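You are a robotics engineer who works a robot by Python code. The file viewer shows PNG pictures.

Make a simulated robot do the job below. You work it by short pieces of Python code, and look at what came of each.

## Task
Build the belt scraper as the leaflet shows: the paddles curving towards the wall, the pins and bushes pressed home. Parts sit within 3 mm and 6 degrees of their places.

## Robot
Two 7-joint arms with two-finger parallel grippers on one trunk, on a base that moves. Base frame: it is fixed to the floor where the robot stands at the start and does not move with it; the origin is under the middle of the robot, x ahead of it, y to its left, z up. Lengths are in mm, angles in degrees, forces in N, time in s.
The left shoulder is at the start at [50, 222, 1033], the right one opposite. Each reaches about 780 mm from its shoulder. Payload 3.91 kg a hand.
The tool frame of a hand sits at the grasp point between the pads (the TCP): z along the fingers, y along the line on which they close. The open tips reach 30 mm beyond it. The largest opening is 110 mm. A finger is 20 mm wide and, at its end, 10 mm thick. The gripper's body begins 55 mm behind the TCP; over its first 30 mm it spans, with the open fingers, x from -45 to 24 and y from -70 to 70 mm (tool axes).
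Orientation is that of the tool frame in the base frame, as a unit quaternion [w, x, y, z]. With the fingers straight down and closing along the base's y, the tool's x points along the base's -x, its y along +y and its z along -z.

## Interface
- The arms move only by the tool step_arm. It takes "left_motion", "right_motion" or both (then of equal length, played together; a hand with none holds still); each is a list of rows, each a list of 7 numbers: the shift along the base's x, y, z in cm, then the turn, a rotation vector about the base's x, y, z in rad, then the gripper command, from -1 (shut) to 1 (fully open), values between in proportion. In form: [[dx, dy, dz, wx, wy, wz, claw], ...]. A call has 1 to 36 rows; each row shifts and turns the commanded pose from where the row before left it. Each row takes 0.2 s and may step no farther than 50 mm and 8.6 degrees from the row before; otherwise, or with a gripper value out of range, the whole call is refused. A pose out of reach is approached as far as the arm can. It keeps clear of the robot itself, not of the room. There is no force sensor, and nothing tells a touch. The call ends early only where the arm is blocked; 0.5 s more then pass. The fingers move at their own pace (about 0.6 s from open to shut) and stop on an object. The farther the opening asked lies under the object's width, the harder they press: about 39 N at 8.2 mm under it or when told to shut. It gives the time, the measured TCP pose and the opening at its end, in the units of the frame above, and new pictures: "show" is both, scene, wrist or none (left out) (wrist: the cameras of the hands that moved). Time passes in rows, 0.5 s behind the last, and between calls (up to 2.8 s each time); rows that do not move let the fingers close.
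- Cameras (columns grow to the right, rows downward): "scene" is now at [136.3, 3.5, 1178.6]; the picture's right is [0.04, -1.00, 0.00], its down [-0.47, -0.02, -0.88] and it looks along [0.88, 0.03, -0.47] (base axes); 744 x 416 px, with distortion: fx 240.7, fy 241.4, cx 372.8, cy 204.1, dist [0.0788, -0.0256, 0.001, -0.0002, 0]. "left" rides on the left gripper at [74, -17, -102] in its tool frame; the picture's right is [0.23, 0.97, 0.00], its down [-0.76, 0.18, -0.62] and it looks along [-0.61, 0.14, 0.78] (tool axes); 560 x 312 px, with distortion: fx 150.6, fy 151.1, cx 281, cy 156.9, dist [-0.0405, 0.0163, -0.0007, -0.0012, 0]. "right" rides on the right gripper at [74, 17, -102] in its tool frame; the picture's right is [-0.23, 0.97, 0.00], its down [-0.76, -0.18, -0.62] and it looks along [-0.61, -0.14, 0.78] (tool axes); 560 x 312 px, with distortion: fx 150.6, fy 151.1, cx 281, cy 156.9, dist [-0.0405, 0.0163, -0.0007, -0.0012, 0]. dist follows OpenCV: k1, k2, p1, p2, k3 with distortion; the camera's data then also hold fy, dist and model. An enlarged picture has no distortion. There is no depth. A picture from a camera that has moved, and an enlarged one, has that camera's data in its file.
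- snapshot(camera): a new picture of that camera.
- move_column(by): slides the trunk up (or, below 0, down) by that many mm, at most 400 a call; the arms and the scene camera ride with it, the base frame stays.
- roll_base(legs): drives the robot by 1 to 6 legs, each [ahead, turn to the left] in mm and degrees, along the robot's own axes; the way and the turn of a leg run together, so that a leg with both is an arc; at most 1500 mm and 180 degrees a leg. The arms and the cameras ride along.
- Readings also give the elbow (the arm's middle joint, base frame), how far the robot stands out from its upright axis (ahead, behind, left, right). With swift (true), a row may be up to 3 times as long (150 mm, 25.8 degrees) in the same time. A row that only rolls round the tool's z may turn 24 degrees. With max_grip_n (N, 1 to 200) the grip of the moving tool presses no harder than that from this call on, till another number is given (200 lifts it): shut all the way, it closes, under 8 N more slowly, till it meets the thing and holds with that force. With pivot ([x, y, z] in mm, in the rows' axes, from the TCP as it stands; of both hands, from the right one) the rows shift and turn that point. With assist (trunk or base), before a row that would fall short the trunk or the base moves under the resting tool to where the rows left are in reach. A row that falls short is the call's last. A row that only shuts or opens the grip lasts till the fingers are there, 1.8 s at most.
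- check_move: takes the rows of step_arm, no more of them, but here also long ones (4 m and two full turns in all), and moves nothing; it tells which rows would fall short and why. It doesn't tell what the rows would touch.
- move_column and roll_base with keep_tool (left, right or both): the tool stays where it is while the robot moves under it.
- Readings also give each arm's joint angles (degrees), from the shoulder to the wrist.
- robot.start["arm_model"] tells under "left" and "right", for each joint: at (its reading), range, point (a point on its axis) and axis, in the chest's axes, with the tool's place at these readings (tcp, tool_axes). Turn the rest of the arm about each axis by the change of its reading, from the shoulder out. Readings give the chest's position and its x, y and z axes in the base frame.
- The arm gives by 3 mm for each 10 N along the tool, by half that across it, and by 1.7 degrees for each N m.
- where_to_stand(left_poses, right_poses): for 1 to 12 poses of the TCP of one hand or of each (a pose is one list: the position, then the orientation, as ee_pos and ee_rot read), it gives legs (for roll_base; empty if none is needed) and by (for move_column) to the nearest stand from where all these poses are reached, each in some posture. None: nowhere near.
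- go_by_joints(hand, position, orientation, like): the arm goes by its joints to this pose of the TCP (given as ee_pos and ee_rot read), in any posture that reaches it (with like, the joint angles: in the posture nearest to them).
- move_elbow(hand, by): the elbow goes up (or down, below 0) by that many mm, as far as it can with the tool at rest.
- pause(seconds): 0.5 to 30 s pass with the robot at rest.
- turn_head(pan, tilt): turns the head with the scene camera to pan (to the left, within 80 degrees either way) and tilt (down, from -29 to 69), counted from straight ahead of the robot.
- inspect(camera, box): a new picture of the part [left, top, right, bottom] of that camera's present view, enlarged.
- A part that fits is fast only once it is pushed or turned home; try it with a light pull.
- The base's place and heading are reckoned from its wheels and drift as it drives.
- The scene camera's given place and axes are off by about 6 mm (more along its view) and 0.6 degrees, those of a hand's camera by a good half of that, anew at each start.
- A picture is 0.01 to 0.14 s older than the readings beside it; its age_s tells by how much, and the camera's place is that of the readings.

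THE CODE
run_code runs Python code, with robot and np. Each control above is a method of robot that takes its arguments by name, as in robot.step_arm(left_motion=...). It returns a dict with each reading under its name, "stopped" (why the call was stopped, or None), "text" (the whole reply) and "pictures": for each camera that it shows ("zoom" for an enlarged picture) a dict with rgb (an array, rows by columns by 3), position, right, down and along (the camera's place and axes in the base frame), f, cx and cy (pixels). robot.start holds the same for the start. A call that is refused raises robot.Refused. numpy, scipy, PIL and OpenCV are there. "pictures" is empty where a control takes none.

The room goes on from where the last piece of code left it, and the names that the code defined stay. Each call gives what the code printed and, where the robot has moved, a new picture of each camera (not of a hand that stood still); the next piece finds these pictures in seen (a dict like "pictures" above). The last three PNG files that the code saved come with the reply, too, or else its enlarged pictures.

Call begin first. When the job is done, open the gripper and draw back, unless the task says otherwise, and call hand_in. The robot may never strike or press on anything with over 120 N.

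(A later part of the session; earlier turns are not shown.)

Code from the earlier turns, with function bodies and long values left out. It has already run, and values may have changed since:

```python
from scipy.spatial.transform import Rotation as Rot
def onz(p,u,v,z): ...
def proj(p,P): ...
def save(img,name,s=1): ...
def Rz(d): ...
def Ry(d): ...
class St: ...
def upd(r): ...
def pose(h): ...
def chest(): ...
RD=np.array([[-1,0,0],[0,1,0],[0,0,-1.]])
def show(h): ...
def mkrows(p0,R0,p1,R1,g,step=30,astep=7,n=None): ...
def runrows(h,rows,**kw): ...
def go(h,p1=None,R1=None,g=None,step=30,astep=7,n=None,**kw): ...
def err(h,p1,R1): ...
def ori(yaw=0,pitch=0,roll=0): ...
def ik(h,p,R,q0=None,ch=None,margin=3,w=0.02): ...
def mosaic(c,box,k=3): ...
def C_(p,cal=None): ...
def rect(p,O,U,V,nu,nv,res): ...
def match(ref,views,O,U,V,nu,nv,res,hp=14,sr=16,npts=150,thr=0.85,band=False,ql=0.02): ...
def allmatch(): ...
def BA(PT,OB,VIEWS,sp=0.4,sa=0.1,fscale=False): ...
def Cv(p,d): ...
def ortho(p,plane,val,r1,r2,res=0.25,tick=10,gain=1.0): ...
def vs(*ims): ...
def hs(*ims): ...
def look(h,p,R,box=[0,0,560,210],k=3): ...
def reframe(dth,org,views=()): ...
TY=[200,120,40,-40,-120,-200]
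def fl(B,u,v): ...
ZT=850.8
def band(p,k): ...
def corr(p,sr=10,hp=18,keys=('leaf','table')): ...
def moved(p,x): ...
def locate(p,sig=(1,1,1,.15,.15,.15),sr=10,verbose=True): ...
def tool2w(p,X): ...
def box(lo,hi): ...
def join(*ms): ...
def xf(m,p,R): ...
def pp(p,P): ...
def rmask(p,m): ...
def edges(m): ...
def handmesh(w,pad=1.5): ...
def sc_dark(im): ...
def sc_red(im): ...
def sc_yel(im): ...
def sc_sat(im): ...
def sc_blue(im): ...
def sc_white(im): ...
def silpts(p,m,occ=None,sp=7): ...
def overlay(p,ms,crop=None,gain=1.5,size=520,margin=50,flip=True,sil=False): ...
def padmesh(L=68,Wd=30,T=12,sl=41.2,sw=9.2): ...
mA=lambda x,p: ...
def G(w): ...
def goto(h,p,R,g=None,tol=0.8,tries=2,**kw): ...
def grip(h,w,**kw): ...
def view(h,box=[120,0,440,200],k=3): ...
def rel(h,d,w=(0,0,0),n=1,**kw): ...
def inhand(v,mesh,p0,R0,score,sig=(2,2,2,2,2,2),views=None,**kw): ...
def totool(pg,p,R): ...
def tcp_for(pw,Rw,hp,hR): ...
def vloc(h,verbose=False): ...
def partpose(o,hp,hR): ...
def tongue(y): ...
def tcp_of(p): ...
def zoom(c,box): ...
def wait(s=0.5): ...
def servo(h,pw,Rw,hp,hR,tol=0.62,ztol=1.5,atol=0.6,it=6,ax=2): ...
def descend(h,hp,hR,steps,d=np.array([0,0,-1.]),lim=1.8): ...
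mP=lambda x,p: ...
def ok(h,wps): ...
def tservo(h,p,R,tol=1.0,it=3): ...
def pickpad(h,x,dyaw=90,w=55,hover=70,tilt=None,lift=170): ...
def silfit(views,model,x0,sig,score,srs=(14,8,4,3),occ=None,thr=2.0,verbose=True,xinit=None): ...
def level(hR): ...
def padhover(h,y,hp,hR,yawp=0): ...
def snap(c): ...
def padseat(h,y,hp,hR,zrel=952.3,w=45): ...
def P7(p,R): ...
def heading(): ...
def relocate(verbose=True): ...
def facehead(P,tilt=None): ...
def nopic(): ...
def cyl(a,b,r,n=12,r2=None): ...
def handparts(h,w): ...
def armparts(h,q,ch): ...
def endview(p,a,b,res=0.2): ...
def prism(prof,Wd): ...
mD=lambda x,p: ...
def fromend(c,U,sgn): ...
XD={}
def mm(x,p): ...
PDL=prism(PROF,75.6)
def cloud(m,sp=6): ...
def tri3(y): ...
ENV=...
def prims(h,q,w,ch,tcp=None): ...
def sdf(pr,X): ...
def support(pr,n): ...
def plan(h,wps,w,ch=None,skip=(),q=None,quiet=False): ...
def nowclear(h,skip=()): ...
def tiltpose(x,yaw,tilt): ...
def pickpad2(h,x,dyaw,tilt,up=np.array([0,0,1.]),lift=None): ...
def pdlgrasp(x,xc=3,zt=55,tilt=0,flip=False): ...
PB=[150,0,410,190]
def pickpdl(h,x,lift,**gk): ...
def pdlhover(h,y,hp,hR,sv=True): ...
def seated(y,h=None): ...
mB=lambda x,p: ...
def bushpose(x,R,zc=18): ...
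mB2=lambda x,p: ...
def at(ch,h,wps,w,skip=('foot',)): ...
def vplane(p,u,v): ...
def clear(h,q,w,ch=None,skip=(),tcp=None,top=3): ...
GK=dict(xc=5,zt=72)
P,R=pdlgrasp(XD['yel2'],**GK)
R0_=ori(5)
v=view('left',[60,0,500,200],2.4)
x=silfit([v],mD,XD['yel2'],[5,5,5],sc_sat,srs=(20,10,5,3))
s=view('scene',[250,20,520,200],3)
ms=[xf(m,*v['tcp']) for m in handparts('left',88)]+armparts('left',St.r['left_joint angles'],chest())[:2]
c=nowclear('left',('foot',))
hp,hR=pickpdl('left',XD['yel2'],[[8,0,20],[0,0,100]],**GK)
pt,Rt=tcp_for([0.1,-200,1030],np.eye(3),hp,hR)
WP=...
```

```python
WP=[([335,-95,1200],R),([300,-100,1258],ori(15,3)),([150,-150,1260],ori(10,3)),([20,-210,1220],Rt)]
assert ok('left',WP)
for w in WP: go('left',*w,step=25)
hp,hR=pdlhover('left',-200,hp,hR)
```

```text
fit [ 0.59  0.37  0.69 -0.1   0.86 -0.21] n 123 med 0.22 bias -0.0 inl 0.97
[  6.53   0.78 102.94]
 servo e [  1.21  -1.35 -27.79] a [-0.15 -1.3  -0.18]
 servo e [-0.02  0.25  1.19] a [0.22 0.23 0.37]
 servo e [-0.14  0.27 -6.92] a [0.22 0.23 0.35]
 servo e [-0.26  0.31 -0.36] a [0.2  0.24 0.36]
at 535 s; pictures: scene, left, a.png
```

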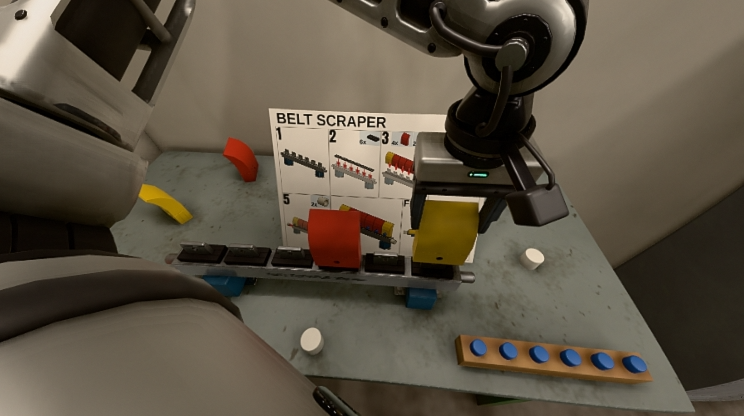

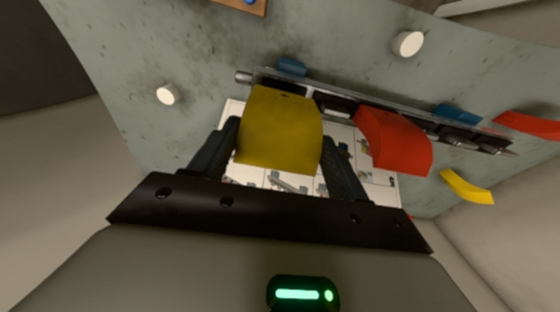

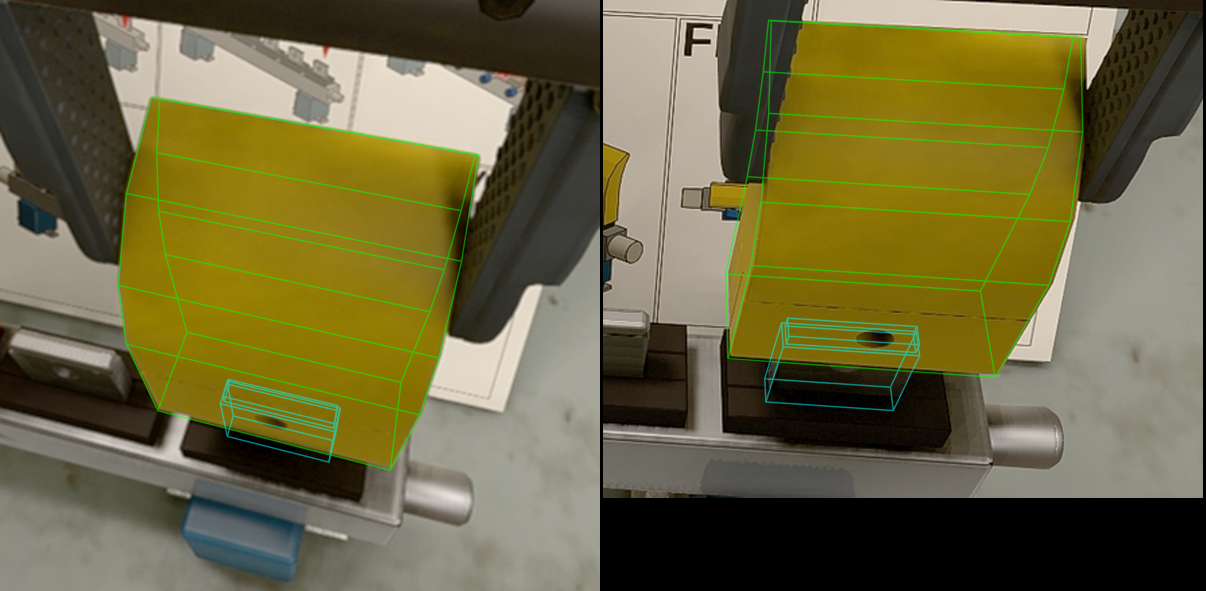

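```python
def jointfit(h,y,hp,hR,mesh=None,score=None):
    o=vloc(h); o['w']=St.r[h+'_grip_width']
    s=C_(snap('scene')); c=proj(s,[0,y,1020])[0]; s=view('scene',[c[0]-110,c[1]-100,c[0]+110,c[1]+70],3); s,_=locate(s,sig=(.5,.5,.5,.1,.1,.1),verbose=False)
    p0,R0=partpose(o,hp,hR); hm=xf(handmesh(o['w']),*o['tcp'])
    f=lambda x,p: xf(PDL,p0+x[:3],Rot.from_rotvec(np.radians(x[3:])).as_matrix()@R0)
    x=silfit([o,s],f,np.zeros(6),[2,2,2,1,2,1],sc_sat,srs=(5,3),occ=[hm]); print('joint',p0+x[:3],np.degrees(Rot.from_matrix(Rot.from_rotvec(np.radians(x[3:])).as_matrix()@R0).as_rotvec()))
    return p0+x[:3]
def pdlseat(h,y,hp,hR,zrel=965):
    p=jointfit(h,y,hp,hR)
    if abs(p[0]-0.1)>1.1 or abs(p[1]-y)>1.1: print('off'); nopic(); return False
    o,k=descend(h,hp,hR,[6,4,4])
    v=view(h,PB,3); hp2,hR2,m=inhand(v,PDL,hp,hR,sc_sat,sig=(2,2,2,.5,2,.5),srs=(8,4,3))
    if not k or np.linalg.norm(hp2-hp)>2: save(overlay(o,[xf(PDL,*partpose(o,hp,hR)),tongue(y)],size=600,margin=70),'a.png'); return False
    dz=partpose(o,hp,hR)[0][2]-zrel
    if dz>0.6:
        o,k=descend(h,hp,hR,[dz])
        if not k: nopic(); return False
    print(grip(h,83)); wait(); print(grip(h,90)); rel(h,[0,0,70],n=4); wait(); seated(y,h)
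    ENV[f'p{y}']=cloud(xf(PDL,[0,y,963.5],np.eye(3))); return True
pdlseat('left',-200,hp,hR)
```

```text
fit [ 0.04  0.01  0.08  0.13 -0.1   0.14] n 194 med 0.44 bias 0.11 inl 0.92
joint [   0.41 -200.29  996.42] [-0.07 -0.34 -0.22]
 step 6 [  -0.01 -200.35  989.39] lag -1.1 w 75.4
 step 4 [  -0.01 -199.37  985.85] lag -0.6 w 75.4
 step 4 [   0.52 -199.56  981.75] lag -0.7 w 75.4
fit [ 0.06  0.14 -0.14 -0.13 -0.02 -0.12] n 113 med 0.21 bias -0.02 inl 0.9
 step 16.747846315372612 [   0.49 -199.64  966.01] lag 0.9 w 75.4
83.1
90.2
at 545 s; pictures: scene, left, a.png
```

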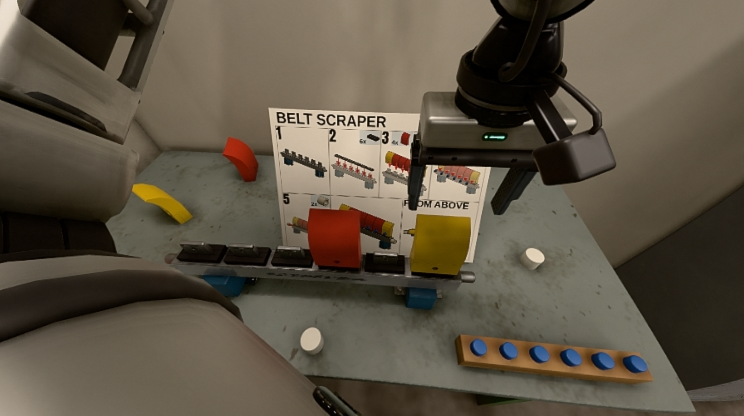

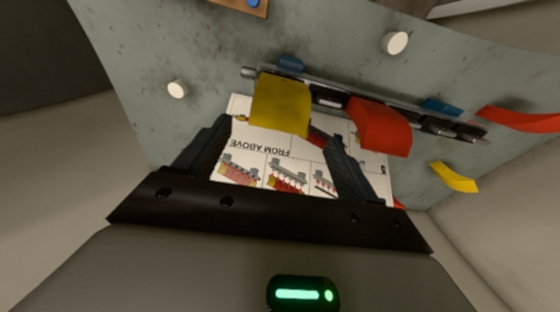

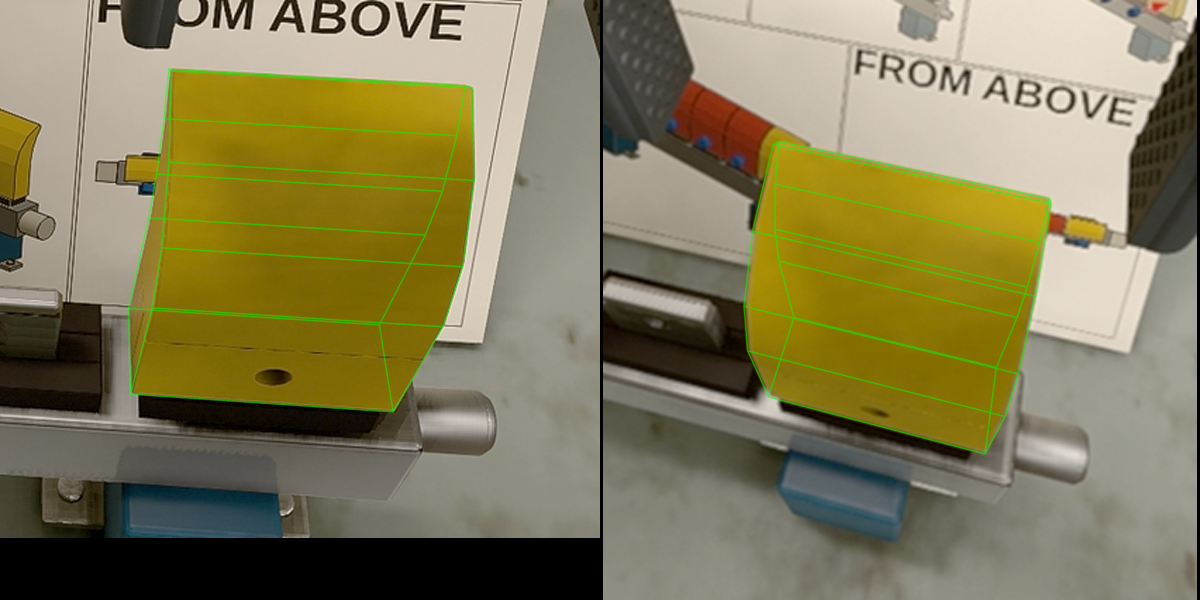

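```python
nopic()
GK=dict(xc=6,zt=82)
P,R=pdlgrasp(XD['red4'],**GK); print(P)
WP=[([30,-180,1230],ori(10)),([200,-20,1230],ori(110)),([280,80,1210],ori(200)),([315,100,1160],R),(P+[-3,0,80],R),(P,R)]
plan('left',WP,88,skip=('foot','red4')); print(ok('left',WP))
```

```text
[334.09 101.42 962.8 ]
[  30. -180. 1230.] ik 0.0 [130.  32. -99. 108. -54.  92. -68.] elb [  76.  104. 1400.] [(75, 'tip', 'p-200'), (98, 'tip', 'p-40'), (147, 'tip', 'beam')]
[ 200.  -20. 1230.] ik 0.0 [ 140.   55. -122.   95.  -63.   98.   -8.] elb [  52.  222. 1369.] [(83, 'tip', 'leaf'), (162, 'tip', 'p-40'), (189, 'body', 'wall')]
[ 280.   80. 1210.] ik 0.0 [ 142.   59. -135.   78.  -67.   97.   58.] elb [  45.  242. 1357.] [(41, 'cam', 'wall'), (73, 'tip', 'leaf'), (212, 'upper', 'p-40')]
[ 315.  100. 1160.] ik 0.0 [ 136.   57. -141.   71.  -65.   89.   97.] elb [  58.  231. 1347.] [(39, 'body', 'wall'), (43, 'tip', 'leaf'), (211, 'upper', 'p-40')]
[ 331.09  101.42 1042.8 ] ik 0.0 [ 121.   58. -142.   70.  -65.   73.   95.] elb [  79.  221. 1308.] [(23, 'body', 'wall'), (36, 'body', 'leaf'), (165, 'tip', 'red2')]
[334.09 101.42 962.8 ] ik 0.0 [ 108.   55. -141.   66.  -64.   63.   94.] elb [  95.  206. 1276.] [(20, 'body', 'wall'), (48, 'fore', 'leaf'), (136, 'tip', 'red2')]
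True
at 545 s; pictures: scene, n.png
```

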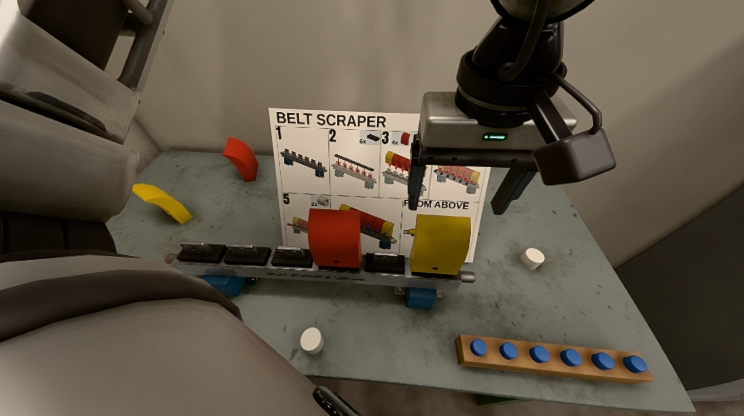

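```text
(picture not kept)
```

```python
St.grip['left']=G(88)
for w in WP[:5]:
    go('left',*w,step=25); c=nowclear('left',('foot',)); print(c); assert c[0][0]>12
hp,hR=pickpdl('left',XD['red4'],[[-5,0,110]],**GK); ENV.pop('red4')
for i in range(2):
    wait(3); v=view('left',PB,3); inhand(v,PDL,hp,hR,sc_sat,sig=(2,2,2,.7,2,1.5),srs=(10,5,3))
pt,Rt=tcp_for([0.1,-120,1080],np.eye(3),hp,hR)
WP=[([315,100,1200],R),([290,80,1265],ori(200)),([180,-20,1265],ori(110)),([30,-120,1240],ori(10)),(pt,Rt),(pt-[0,0,100],Rt)]
plan('left',WP,76,skip=('foot',)); print(ok('left',WP))
```

```text
[(138, 'tip', 'p-200'), (145, 'tip', 'p-40'), (190, 'tip', 'leaf')]
[(83, 'tip', 'leaf'), (145, 'cam', 'wall'), (179, 'tip', 'p-40')]
[(43, 'cam', 'wall'), (72, 'tip', 'leaf'), (210, 'upper', 'p-40')]
[(37, 'body', 'wall'), (44, 'tip', 'leaf'), (179, 'tip', 'red4')]
[(22, 'body', 'wall'), (37, 'carr', 'leaf'), (60, 'tip', 'red4')]
fit [ 336.27  105.68 -113.31] n 82 med 0.21 bias 0.16 inl 1.0
[(7, 'tip', 'red4'), (18, 'body', 'wall'), (46, 'body', 'leaf')]
fit [ 337.78  105.54 -113.32] n 111 med 0.38 bias 0.23 inl 0.94
[(5, 'tip', 'red4'), (18, 'body', 'wall'), (42, 'fore', 'leaf')]
fit [ 337.15  105.18 -113.12] n 147 med 0.37 bias -0.19 inl 0.98
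tcp [335.25 100.05 963.22] aim [335.4  100.03 962.8 ]
grip 75.3
fit [ 0.06  0.52  0.21  0.06  0.3  -0.1 ] n 120 med 0.26 bias 0.0 inl 1.0
[  5.07   0.09 112.65]
fit [-0.    0.    0.02  0.    0.01 -0.  ] n 120 med 0.27 bias -0.01 inl 1.0
fit [-0.   -0.    0.02  0.01  0.01 -0.  ] n 120 med 0.26 bias -0.01 inl 1.0
[ 315.  100. 1200.] ik 0.0 [ 127.   60. -117.   68.  -76.  102.   98.] elb [  67.  233. 1326.] [(28, 'body', 'wall'), (50, 'fing', 'leaf'), (204, 'upper', 'p-40')]
[ 290.   80. 1265.] ik 0.0 [ 132.   57. -113.   67.  -75.  111.   56.] elb [  63.  223. 1348.] [(31, 'cam', 'wall'), (127, 'tip', 'leaf'), (209, 'upper', 'p-40')]
[ 180.  -20. 1265.] ik 0.0 [ 131.   57. -102.   95.  -65.  110.   -2.] elb [  64.  222. 1348.] [(37, 'cam', 'wall'), (125, 'tip', 'leaf'), (210, 'upper', 'p-40')]
[  30. -120. 1240.] ik 0.0 [123.  43. -86. 117. -56. 102. -64.] elb [  90.  154. 1360.] [(115, 'tip', 'leaf'), (175, 'tip', 'p-40'), (208, 'tip', 'p-200')]
[   5.04 -120.37 1192.66] ik 0.0 [118.  44. -87. 126. -60.  96. -68.] elb [  98.  150. 1344.] [(98, 'tip', 'p-200'), (98, 'tip', 'p-40'), (171, 'tip', 'beam')]
[   5.04 -120.37 1092.66] ik 0.0 [107.  45. -96. 134. -77.  86. -65.] elb [ 113.  146. 1300.] [(3, 'tip', 'p-200'), (3, 'tip', 'p-40'), (71, 'tip', 'beam')]
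True
at 570 s; pictures: scene, left, a.png
```

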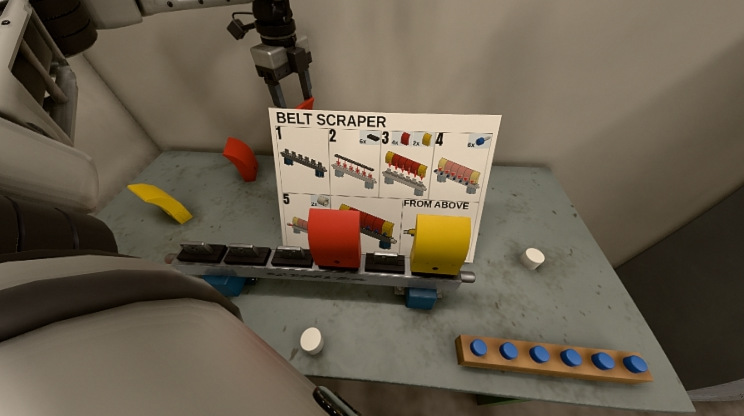

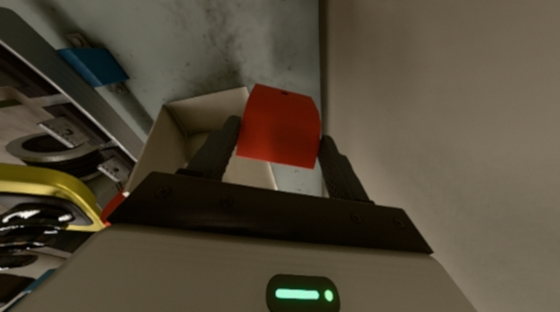

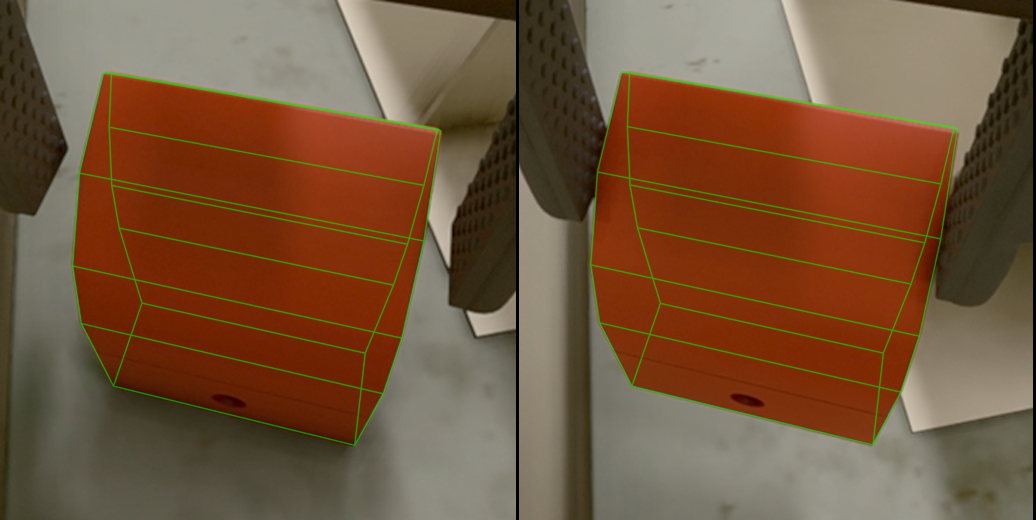

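```python
def nbrs(y): return [xf(PDL,[0,yy,963.5],np.eye(3)) for yy in TY if yy!=y and f'p{yy}' in ENV]
def pdlhover2(h,y,hp,hR):
    Rw=np.eye(3); pt,Rt=tcp_for([0.1,y,1085],Rw,hp,hR)
    go(h,pt,Rt,step=20); wait()
    v=view(h,PB,3); hp,hR,m=inhand(v,PDL,hp,hR,sc_sat,sig=(1,1,.5,.3,.7,.5),srs=(6,4,3),occ=nbrs(y)); print(hp)
    servo(h,[0.1,y,1070],Rw,hp,hR,tol=0.8,ztol=3,it=3)
    servo(h,[0.1,y,1035],Rw,hp,hR,tol=1.0,ztol=3,it=2)
    servo(h,[0.1,y,1004],Rw,hp,hR,tol=1.2,ztol=3,it=1)
    o=servo(h,[0.1,y,996],Rw,hp,hR)
    s=C_(snap('scene')); c=proj(s,[0,y,1020])[0]; s=view('scene',[c[0]-60,c[1]-45,c[0]+60,c[1]+45],4)
    ms=[xf(PDL,*partpose(o,hp,hR)),tongue(y)]
    save(hs(overlay(o,ms,size=600,margin=70),overlay(s,ms,size=600,margin=90)),'a.png')
    return hp,hR
for w in WP[:4]: go('left',*w,step=25)
hp,hR=pdlhover2('left',-120,hp,hR)
```

```text
fit [ 0.76  0.22  0.07  0.04 -0.06 -0.02] n 12 med 1.46 bias -0.26 inl 0.5
[  5.83   0.31 112.72]
 servo e [  1.34  -0.88 -14.55] a [ 0.26 -0.21 -0.09]
 servo e [ 0.24 -1.25  0.26] a [ 0.25 -0.22 -0.1 ]
 servo e [ 0.17 -0.18  0.25] a [ 0.25 -0.22 -0.09]
 servo e [  0.18  -0.24 -34.75] a [ 0.25 -0.22 -0.09]
 servo e [ 0.19 -0.27 -0.76] a [ 0.26 -0.21 -0.09]
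 servo e [  0.27  -0.32 -31.7 ] a [ 0.26 -0.22 -0.09]
 servo e [ 1.53 -0.17 -0.6 ] a [ 0.27 -0.22 -0.08]
 servo e [ 1.48 -0.2  -8.69] a [ 0.27 -0.21 -0.08]
 servo e [-0.36 -0.42  0.34] a [ 0.26 -0.22 -0.09]
at 590 s; pictures: scene, left, a.png
```

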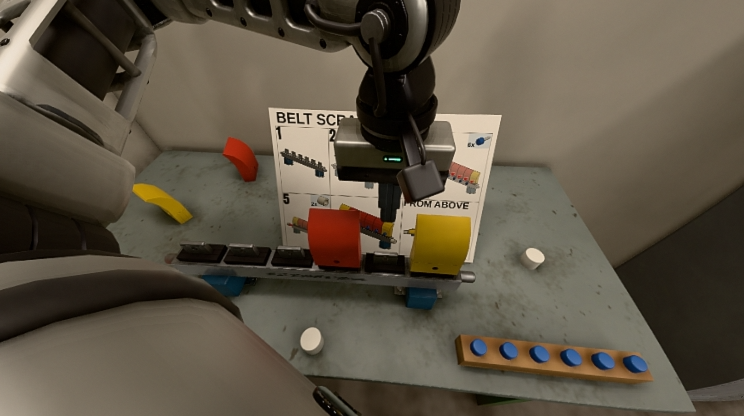

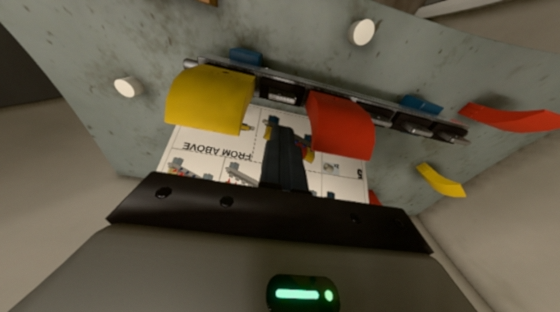

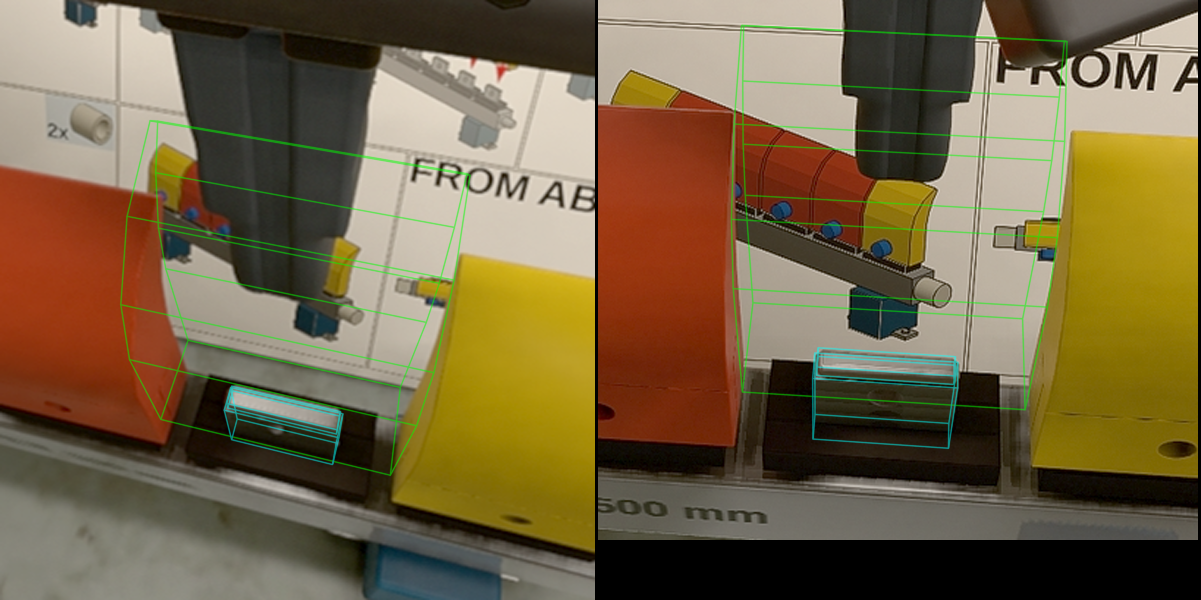

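```python
print(St.r['left_grip_width'])
rel('left',[0,0,120],n=5); grip('left',100)
go('left',[200,-20,1250],ori(30)); 
F1=look('left',[310,40,1210],ori(20),[0,0,560,210],2.4); F1,_=locate(F1)
save(F1['rgb'][::-1,::-1],'a.png')
```

```text
0.3
locate n 156 res 0.14 cam [-0.48  1.46 -0.02 -0.05  0.03 -0.01] tcp [-0.53  1.36 -0.08]
at 597 s; pictures: scene, left, a.png
```

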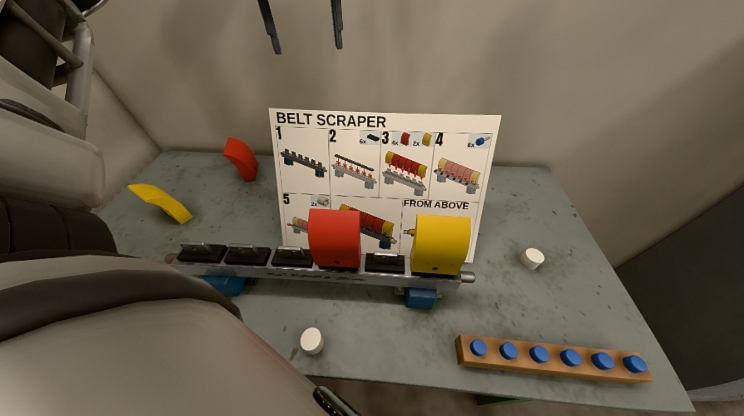

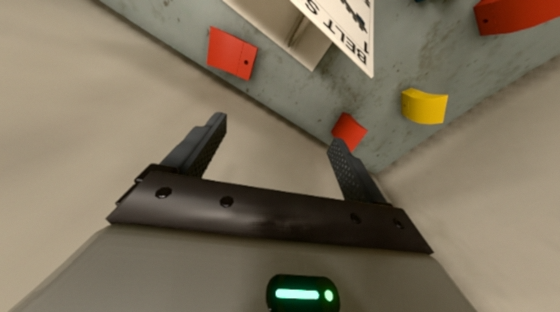

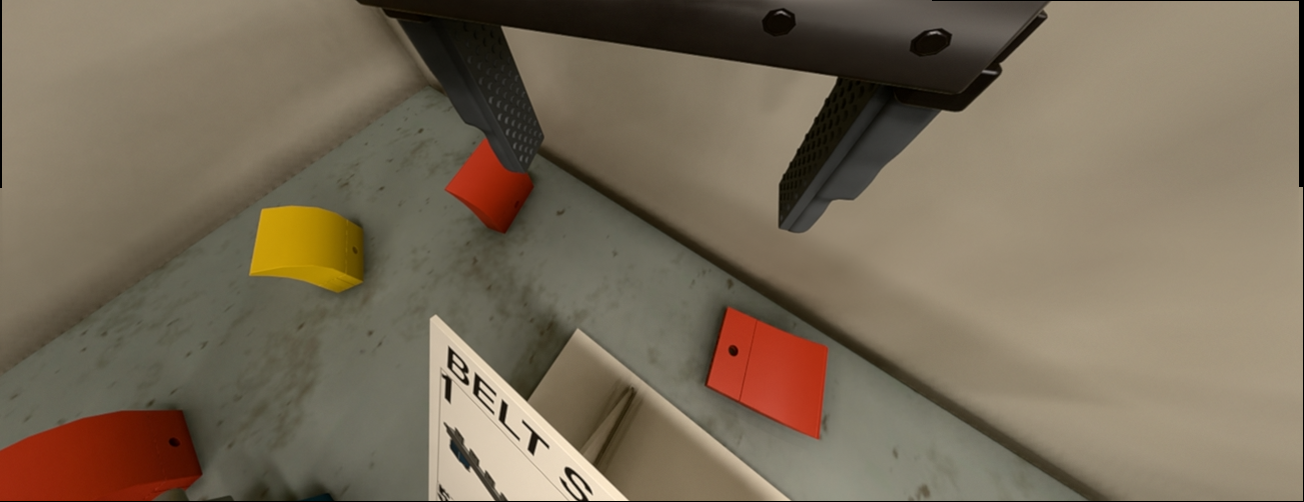

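```python
def go(h,p1=None,R1=None,g=None,step=30,astep=7,n=None,**kw):
    p0,R0=pose(h)
    if p1 is None:p1=p0
    if R1 is None:R1=R0
    if g is None:g=St.grip[h]
    St.grip[h]=g; t0=St.r['t']; rows=mkrows(p0,R0,p1,R1,g,step,astep,n)
    r=runrows(h,rows,**kw); e,a=err(h,p1,R1); go.dt=(r['t']-t0,len(rows))
    if np.linalg.norm(e)>6 or np.linalg.norm(a)>2: print('!! SHORT',h,e,a,[l for l in r['text'].split('\n') if ':' not in l or 'short' in l])
    return r
def lying(x): return np.array([x[0],x[1],ZT+14]),Rz(x[2])@Ry(-90)
mL=lambda x,p: xf(PDL,*lying(x))
a=onz(F1,*fl(F1,727,308),ZT+28);b=onz(F1,*fl(F1,707,384),ZT+28); print(a,b)
c=(a+b)/2; d=(a-b)[:2]; yaw=np.degrees(np.arctan2(d[1],d[0]))+90; print(yaw)
xL=silfit([F1],mL,[c[0],c[1],yaw],[8,8,8],sc_sat,srs=(14,8,4,3))
save(overlay(F1,[mL(xL,0)],size=500),'a.png')
go('left',[290,80,1220],ori(130)); go('left',[300,100,1200],R); go('left',[325,100,1120],R)
for w in WP[:4]:
    go('left',*w,step=25); print(w[0],err('left',*w),go.dt,St.r['left_joint angles'],chest()[0])
```

```text
[364.31 -21.33 878.8 ] [291.93 -34.57 878.8 ]
100.36983414924752
fit [329.38 -27.75 100.02] n 59 med 0.14 bias -0.1 inl 0.95
[315, 100, 1200] (array([-1.92,  0.84, -0.8 ]), array([ 0.29, -0.37, -0.5 ])) (1.1999999999999318, 4) [125.8, 59.7, -115.4, 65.9, -76.3, 102.9, 98.2] [-317.28  -96.98 1232.8 ]
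[290, 80, 1265] (array([ 0.24,  0.16, -0.9 ]), array([0.05, 0.16, 0.17])) (1.900000000000091, 7) [130.0, 57.4, -109.0, 67.2, -76.5, 112.0, 56.4] [-317.14  -97.   1232.8 ]
[180, -20, 1265] (array([ 0.2 , -0.58,  1.  ]), array([ 0.54,  0.2 , -0.  ])) (3.099999999999909, 13) [131.5, 57.2, -102.7, 95.8, -65.2, 109.4, -1.8] [-316.83  -96.26 1233.6 ]
[30, -120, 1240] (array([-1.19, -0.16,  1.2 ]), array([-0.13,  0.57,  0.36])) (3.300000000000068, 15) [123.0, 43.3, -86.6, 117.1, -56.6, 101.5, -64.6] [-316.06  -98.07 1235.7 ]
at 615 s; pictures: scene, left, a.png
```

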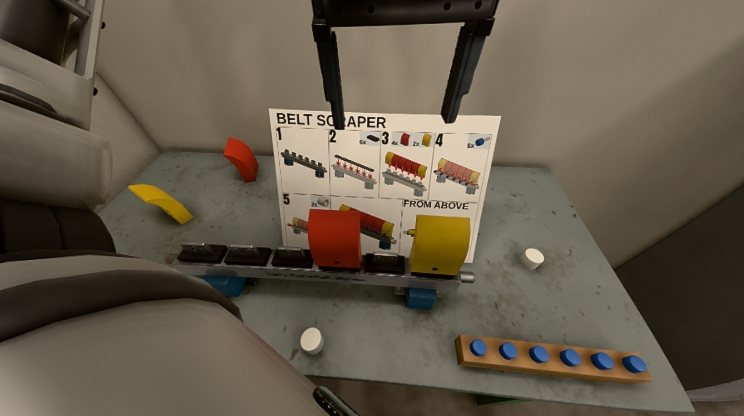

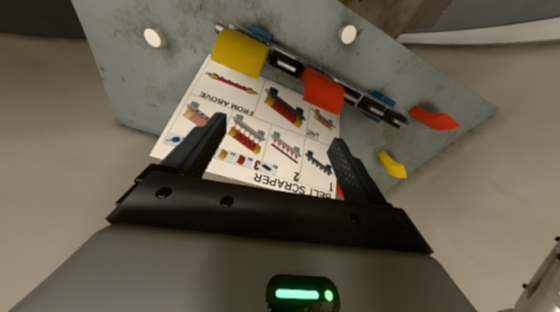

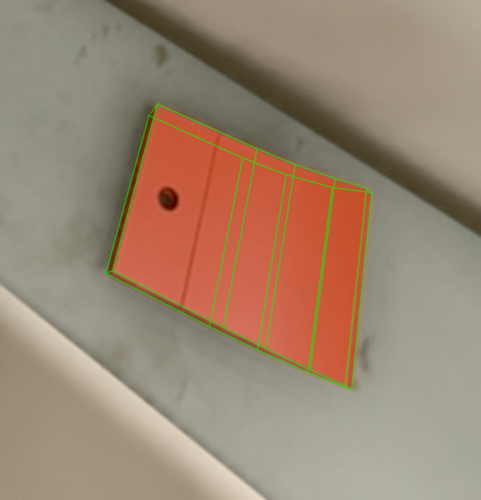

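```python
nopic()
def lygrasp(x,tau,s=38,zt=3):
    "grip across the width of a paddle on its back; tau>0 leans the hand to the base end, camera on the upper side"
    R=ori(x[2]+(0 if tau>0 else 180),-abs(tau)); R=Rz(x[2]+(0 if tau<0 else 180))@Ry(-abs(tau))@RD@Rz(180)
    d=Rz(x[2])@[-1.,0,0]; c=np.array([x[0],x[1],0])+d*s
    P=c-np.r_[R[:2,2],0]*18; P[2]=ZT+zt+30*-R[2,2]+10*abs(R[2,0]); return P,R
ENV['fallen']=cloud(mL(xL,0))
for y0 in(60,130,200):
  for tau in(45,55):
    P,R=lygrasp(xL,tau); ch=(np.array([-319,y0,1235.]),Rz(-28)); print(y0,tau,R[:,2],R[:,0])
    q=np.array([90,60,-110,70,-70,60,0.])
    for p in(P+[-20,220,150],P+[-15,110,90],P+[0,0,50],P):
        q,e,pts=ik('left',p,R,q,ch,margin=0.5); print('  ',np.round(p),'ik',round(e,1),q.round(),'elb',pts[3].round(),clear('left',q,92,ch,('foot','fallen')))
```

```text
60 45 [ 0.12 -0.7  -0.71] [ 0.12 -0.7   0.71]
   [ 314.  167. 1032.] ik 0.0 [ 85.  76. -97.  81. -49.  52. -65.] elb [  44.  439. 1224.] [(42, 'fing', 'wall'), (75, 'fing', 'leaf'), (109, 'carr', 'red2')]
   [319.  57. 972.] ik 0.0 [  80.   59. -100.   76.  -51.   38.  -59.] elb [  92.  371. 1202.] [(37, 'fing', 'wall'), (47, 'body', 'leaf'), (128, 'carr', 'table')]
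   [334. -53. 932.] ik 0.0 [ 76.  38. -99.  58. -50.  35. -58.] elb [ 119.  268. 1171.] [(1, 'fore', 'leaf'), (22, 'fing', 'wall'), (88, 'carr', 'table')]
   [334. -53. 882.] ik 0.0 [ 68.  33. -95.  49. -47.  35. -66.] elb [ 111.  250. 1138.] [(8, 'fore', 'leaf'), (22, 'fing', 'wall'), (38, 'carr', 'table')]
60 55 [ 0.14 -0.81 -0.57] [ 0.1  -0.56  0.82]
   [ 313.  169. 1029.] ik 0.0 [ 77.  77. -93.  80. -33.  48. -79.] elb [  37.  446. 1215.] [(43, 'fing', 'wall'), (77, 'fing', 'leaf'), (95, 'carr', 'red2')]
   [318.  59. 969.] ik 0.0 [ 73.  61. -95.  75. -34.  35. -77.] elb [  83.  382. 1185.] [(38, 'fing', 'wall'), (50, 'tip', 'leaf'), (109, 'wrist', 'red2')]
   [333. -51. 929.] ik 0.0 [ 70.  40. -95.  58. -34.  31. -76.] elb [ 112.  283. 1152.] [(22, 'fore', 'leaf'), (23, 'fing', 'wall'), (73, 'carr', 'table')]
   [333. -51. 879.] ik 0.0 [ 63.  35. -90.  47. -31.  33. -86.] elb [ 102.  260. 1118.] [(18, 'carr', 'leaf'), (23, 'carr', 'table'), (23, 'fing', 'wall')]
130 45 [ 0.12 -0.7  -0.71] [ 0.12 -0.7   0.71]
   [ 314.  167. 1032.] ik 0.0 [ 85.  68. -96.  83. -55.  46. -54.] elb [  70.  478. 1221.] [(42, 'fing', 'wall'), (75, 'fing', 'leaf'), (76, 'elbow', 'lwall')]
   [319.  57. 972.] ik 0.0 [ 80.  49. -99.  72. -57.  36. -50.] elb [ 111.  393. 1194.] [(37, 'fing', 'wall'), (47, 'body', 'leaf'), (128, 'carr', 'table')]
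   [334. -53. 932.] ik 0.0 [ 74.  25. -95.  45. -54.  37. -54.] elb [ 116.  273. 1158.] [(3, 'fore', 'leaf'), (22, 'fing', 'wall'), (88, 'carr', 'table')]
   [334. -53. 882.] ik 0.0 [ 68.  19. -91.  33. -51.  38. -65.] elb [ 101.  246. 1126.] [(6, 'fore', 'leaf'), (22, 'fing', 'wall'), (38, 'carr', 'table')]
130 55 [ 0.14 -0.81 -0.57] [ 0.1  -0.56  0.82]
   [ 313.  169. 1029.] ik 0.0 [ 77.  70. -91.  82. -41.  41. -69.] elb [  61.  489. 1207.] [(43, 'fing', 'wall'), (66, 'elbow', 'lwall'), (77, 'fing', 'leaf')]
   [318.  59. 969.] ik 0.0 [ 73.  52. -93.  72. -43.  31. -67.] elb [ 102.  408. 1174.] [(38, 'fing', 'wall'), (50, 'tip', 'leaf'), (102, 'wrist', 'red2')]
   [333. -51. 929.] ik 0.0 [ 69.  28. -91.  47. -42.  32. -70.] elb [ 111.  291. 1139.] [(23, 'fing', 'wall'), (25, 'fore', 'leaf'), (73, 'carr', 'table')]
   [333. -51. 879.] ik 0.0 [ 63.  21. -84.  33. -38.  36. -82.] elb [  95.  260. 1106.] [(18, 'carr', 'leaf'), (23, 'carr', 'table'), (23, 'fing', 'wall')]
200 45 [ 0.12 -0.7  -0.71] [ 0.12 -0.7   0.71]
   [ 314.  167. 1032.] ik 0.0 [ 85.  58. -96.  81. -60.  43. -45.] elb [  96.  506. 1218.] [(42, 'fing', 'wall'), (48, 'elbow', 'lwall'), (75, 'fing', 'leaf')]
   [319.  57. 972.] ik 0.0 [ 79.  38. -97.  64. -62.  36. -43.] elb [ 122.  406. 1186.] [(37, 'fing', 'wall'), (47, 'body', 'leaf'), (128, 'carr', 'table')]
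   [334. -53. 932.] ik 0.7 [ 73.   1. -86.   8. -53.  47. -67.] elb [  73.  224. 1149.] [(-17, 'fore', 'leaf'), (23, 'fing', 'wall'), (88, 'carr', 'table')]
   [334. -53. 882.] ik 19.0 [ 67.  -2. -76.   4. -60.  44. -73.] elb [  60.  219. 1125.] [(-12, 'fore', 'leaf'), (36, 'carr', 'table'), (39, 'fing', 'wall')]
200 55 [ 0.14 -0.81 -0.57] [ 0.1  -0.56  0.82]
   [ 313.  169. 1029.] ik 0.0 [ 77.  61. -89.  82. -49.  37. -58.] elb [  86.  521. 1199.] [(34, 'elbow', 'lwall'), (43, 'fing', 'wall'), (77, 'fing', 'leaf')]
   [318.  59. 969.] ik 0.0 [ 73.  41. -91.  66. -51.  29. -58.] elb [ 114.  424. 1163.] [(38, 'fing', 'wall'), (50, 'tip', 'leaf'), (98, 'wrist', 'red2')]
   [333. -51. 929.] ik 0.0 [ 69.   9. -83.  22. -46.  38. -74.] elb [  88.  268. 1130.] [(16, 'fore', 'leaf'), (23, 'fing', 'wall'), (73, 'carr', 'table')]
   [333. -51. 879.] ik 15.9 [ 65.  -1. -65.   2. -52.  43. -89.] elb [  59.  226. 1115.] [(3, 'carr', 'leaf'), (23, 'carr', 'table'), (38, 'fing', 'wall')]
at 615 s; pictures: n.png
```

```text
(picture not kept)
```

```python
nopic()
show('left');show('right')
r=upd(robot.roll_base(legs=[[-97,0],[0,-62],[-197,0],[0,62]])); print(chest()[0],heading(),r['stopped'])
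facehead([100,0,950]); relocate()
d=(-319-chest()[0][0])/np.cos(np.radians(heading())); print(d)
r=upd(robot.roll_base(legs=[[float(d),0]])); facehead([100,50,950]); relocate()
TT=14.7
def thickgrasp(x,side=90,**k):
    Rp=Rz(x[2]); return np.array([x[0],x[1],ZT])+Rp@[7.0,0,70.8], Rp@Ry(TT)@ori(side)
for k in('red2','yel1'):
    for side in(90,-90):
        P,R=thickgrasp(XD[k],side); q=np.array(St.r['left_joint angles']); q[6]=np.clip(-140+((XD[k][2]+side+40)%360)-40,-170,170); print(k,side)
        for p in(P-R[:,2]*90,P):
            q,e,pts=ik('left',p,R,q,margin=0.5); print('  ',np.round(p),'ik',round(e,1),q.round(),'elb',pts[3].round(),clear('left',q,55,None,('foot',k)))
for y in(200,120,40,-120):
    P,R=thickgrasp([0,y,0]);P[2]+=963.5-ZT; q=np.array(St.r['left_joint angles']); q[6]=0; print(y)
    for p in(P+[0,0,115],P):
        q,e,pts=ik('left',p,R,q,margin=0.5); print('  ',np.round(p),'ik',round(e,1),q.round(),'elb',pts[3].round(),clear('left',q,50,None,('foot',)))
```

```text
left pos [  31.19 -119.84 1238.8 ] z [ 0.01  0.   -1.  ] y [-0.17  0.99  0.  ] w 100.3 q [123.0, 43.3, -86.6, 117.1, -56.6, 101.5, -64.6] elb [  90.35  153.44 1362.  ]
right pos [ -71.41 -474.65 1237.9 ] z [ 0.01  0.   -1.  ] y [0.84 0.55 0.01] w 54.7 q [117.5, 50.5, -87.4, 103.9, -66.5, 108.0, -93.3] elb [-317.65 -591.94 1333.6 ]
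[-405.41  145.86 1235.2 ] -27.556230567591058 None
locate n 184 res 0.07 cam [-0.36  3.68 -0.01  0.01  0.02 -0.49] tcp 
locate n 220 res 0.08 cam [ 0.01 -0.1  -0.08  0.02  0.02  0.01] tcp 
chest [-405.28  150.66 1235.2 ] heading -28.0
97.73954832563429
locate n 219 res 0.09 cam [ 0.33 -0.41 -0.35  0.   -0.03 -0.02] tcp 
locate n 237 res 0.07 cam [ 0.07  0.01 -0.24  0.   -0.01 -0.  ] tcp 
chest [-319.89  106.45 1235.2 ] heading -28.0
red2 90
   [ 316.  317. 1009.] ik 0.0 [  97.   75. -108.   76.  -74.   70.   40.] elb [  46.  483. 1241.] [(8, 'cam', 'wall'), (70, 'elbow', 'lwall'), (148, 'body', 'yel1')]
   [322. 294. 922.] ik 0.0 [  86.   67. -111.   70.  -70.   57.   38.] elb [  70.  454. 1219.] [(2, 'cam', 'wall'), (93, 'elbow', 'lwall'), (109, 'body', 'table')]
red2 -90
   [ 316.  317. 1009.] ik 0.0 [  97.   75. -108.   76.  -74.   70. -140.] elb [  46.  483. 1241.] [(48, 'body', 'wall'), (70, 'elbow', 'lwall'), (153, 'tip', 'yel1')]
   [322. 294. 922.] ik 0.0 [  86.   67. -111.   70.  -70.   57. -142.] elb [  70.  454. 1219.] [(42, 'body', 'wall'), (94, 'elbow', 'lwall'), (109, 'body', 'table')]
yel1 90
   [ 133.  420. 1009.] ik 0.0 [ 113.  123. -111.  123. -101.   80.   90.] elb [-168.  570. 1171.] [(-20, 'elbow', 'lwall'), (137, 'body', 'red1'), (146, 'tip', 'red2')]
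   [153. 408. 922.] ik 0.0 [ 114.  116. -131.  116. -109.   63.   94.] elb [-134.  569. 1175.] [(-16, 'elbow', 'lwall'), (99, 'body', 'red1'), (109, 'body', 'table')]
yel1 -90
   [ 133.  420. 1009.] ik 0.0 [ 113.  123. -111.  123. -101.   80.  -90.] elb [-168.  570. 1171.] [(-20, 'elbow', 'lwall'), (138, 'tip', 'red1'), (146, 'tip', 'red2')]
   [153. 408. 922.] ik 0.0 [ 114.  116. -131.  116. -109.   63.  -86.] elb [-134.  569. 1175.] [(-16, 'elbow', 'lwall'), (109, 'body', 'table'), (110, 'body', 'red1')]
200
   [   7.  200. 1149.] ik 0.0 [116.  74. -94. 135. -55.  99.   3.] elb [  42.  483. 1279.] [(69, 'elbow', 'lwall'), (123, 'tip', 'beam'), (167, 'body', 'leaf')]
   [   7.  200. 1034.] ik 0.0 [ 101.   76. -106.  139.  -78.   84.   -0.] elb [  42.  487. 1247.] [(21, 'tip', 'beam'), (68, 'elbow', 'lwall'), (115, 'body', 'leaf')]
120
   [   7.  120. 1149.] ik 0.0 [114.  55. -95. 128. -56.  91.  11.] elb [  88.  406. 1309.] [(122, 'tip', 'p-40'), (123, 'tip', 'beam'), (149, 'elbow', 'lwall')]
   [   7.  120. 1034.] ik 0.0 [ 101.   56. -106.  131.  -75.   78.   10.] elb [  99.  402. 1264.] [(21, 'tip', 'beam'), (64, 'cam', 'p-40'), (97, 'body', 'leaf')]
40
   [   7.   40. 1149.] ik 0.0 [112.  39. -96. 116. -56.  86.  14.] elb [ 109.  324. 1326.] [(57, 'tip', 'p-40'), (123, 'tip', 'beam'), (155, 'body', 'leaf')]
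   [   7.   40. 1034.] ik 0.0 [ 101.   38. -105.  119.  -72.   74.   14.] elb [ 122.  315. 1276.] [(21, 'tip', 'beam'), (26, 'body', 'p-40'), (98, 'body', 'leaf')]
-120
   [   7. -120. 1149.] ik 0.0 [109.   8. -96.  82. -57.  87.  10.] elb [  89.  167. 1328.] [(57, 'tip', 'p-200'), (57, 'tip', 'p-40'), (123, 'tip', 'beam')]
   [   7. -120. 1034.] ik 0.0 [  98.    8. -104.   85.  -66.   75.   10.] elb [ 100.  160. 1273.] [(21, 'carr', 'p-40'), (21, 'tip', 'beam'), (26, 'body', 'p-200')]
at 629 s; pictures: scene, right, left, n.png
```

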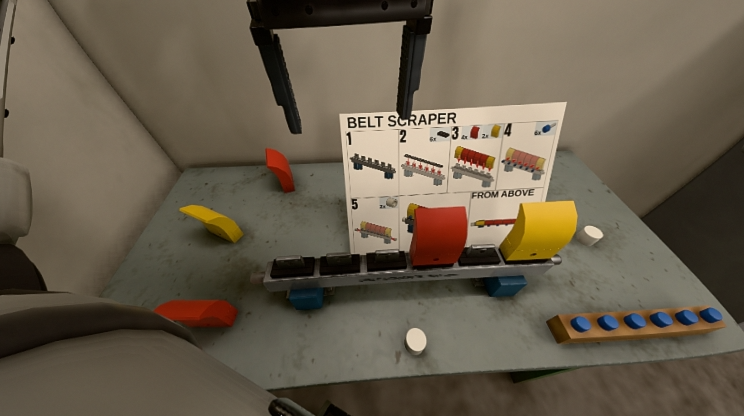

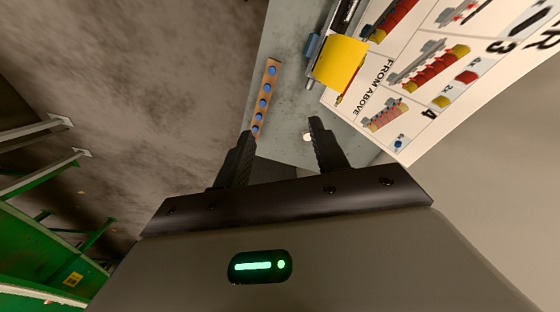

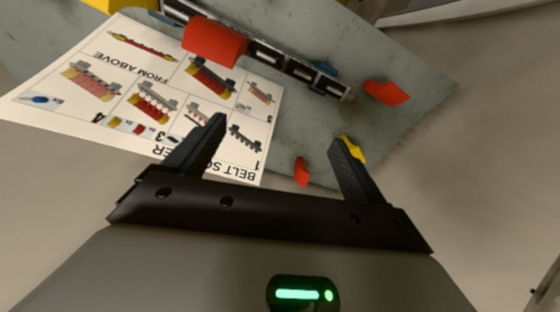

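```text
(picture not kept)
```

```python
def pdlgrasp(x,side=90,dy=0):
    Rp=Rz(x[2]); return np.array([x[0],x[1],ZT])+Rp@[7.0,dy,70.8], Rp@Ry(TT)@ori(side)
def pickpdl(h,x,lift,**gk):
    wait(); v=view(h,PB,3); x=silfit([v],mD,x,[5,5,5],sc_sat,srs=(20,10,5,3))
    P,R=pdlgrasp(x,**gk); p0,R0=v['tcp']; a=np.degrees(Rot.from_matrix(R@R0.T).as_rotvec())
    rel(h,P-R[:,2]*70-p0,a,n=3); wait()
    v=view(h,PB,3); x=silfit([v],mD,x,[5,5,5],sc_sat,srs=(10,5,3)); P,R=pdlgrasp(x,**gk)
    rel(h,P-R[:,2]*35-v['tcp'][0],n=3); rel(h,R[:,2]*35,n=3); wait(); print(nowclear(h))
    v2=view(h,PB,3); x2=silfit([v2],mD,x,[5,5,5],sc_sat,srs=(10,5,3)); print('tcp',v2['tcp'][0],'aim',P)
    hp0,hR0=totool(v2['tcp'],[x2[0],x2[1],ZT],Rz(x2[2]))
    grip(h,36); print('grip',grip(h,0))
    rel(h,[0,0,12],n=2)
    for d in lift: rel(h,d,n=int(np.linalg.norm(d)/15)+1)
    wait(); v3=view(h,PB,3); hp,hR,m=inhand(v3,PDL,hp0,hR0,sc_sat,sig=(2,2,2,2,1,1.5),srs=(10,5,3)); print(hp)
    save(hs(overlay(v2,[mD(x2,v2)]),overlay(v3,[m])),'a.png')
    return hp,hR
GK=dict(side=90,dy=16)
P,R=pdlgrasp(XD['red2'],**GK); print(P)
WP=[([120,60,1230],ori(80)),([230,240,1160],ori(170)),(P-R[:,2]*105,R),(P,R)]
plan('left',WP,56,skip=('foot','red2')); assert ok('left',WP)
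St.grip['left']=G(56)
for w in WP[:3]:
    go('left',*w,step=25); c=nowclear('left',('foot',)); print(c); assert c[0][0]>12
hp,hR=pickpdl('left',XD['red2'],[[-20,0,90]],**GK); ENV.pop('red2')
```

```text
[306.6  290.49 921.6 ]
[ 120.   60. 1230.] ik 0.0 [ 126.   40. -102.  100.  -61.   97.  -14.] elb [  84.  343. 1375.] [(101, 'tip', 'leaf'), (157, 'tip', 'p-40'), (213, 'elbow', 'lwall')]
[ 230.  240. 1160.] ik 0.0 [ 130.   67. -120.   97.  -74.   96.   45.] elb [  50.  463. 1315.] [(61, 'tip', 'leaf'), (119, 'cam', 'wall'), (119, 'elbow', 'lwall')]
[ 300.03  316.31 1023.16] ik 0.0 [ 114.   77. -126.   82.  -72.   69.   42.] elb [  35.  493. 1260.] [(24, 'cam', 'wall'), (58, 'elbow', 'lwall'), (145, 'tip', 'yel1')]
[306.6  290.49 921.6 ] ik 0.0 [  98.   67. -129.   76.  -65.   51.   39.] elb [  69.  456. 1241.] [(18, 'cam', 'wall'), (88, 'elbow', 'lwall'), (101, 'body', 'yel1')]
[(103, 'tip', 'leaf'), (159, 'tip', 'p-40'), (212, 'elbow', 'lwall')]
[(82, 'cam', 'wall'), (93, 'tip', 'leaf'), (94, 'elbow', 'lwall')]
[(25, 'cam', 'wall'), (45, 'tip', 'red2'), (58, 'elbow', 'lwall')]
fit [323.73 286.76 104.58] n 84 med 0.25 bias 0.0 inl 0.96
fit [323.62 285.88 104.56] n 97 med 0.2 bias 0.03 inl 0.97
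[(12, 'tip', 'red2'), (19, 'cam', 'wall'), (85, 'elbow', 'lwall')]
fit [324.12 287.65 104.38] n 120 med 0.25 bias 0.01 inl 0.9
tcp [306.43 290.41 920.18] aim [306.38 288.63 921.6 ]
grip 29.9
fit [-0.06 -0.18  0.16 -0.18  0.28 -0.21] n 69 med 0.09 bias 0.01 inl 0.97
[ 16.52 -11.26  68.98]
at 645 s; pictures: scene, left, a.png
```

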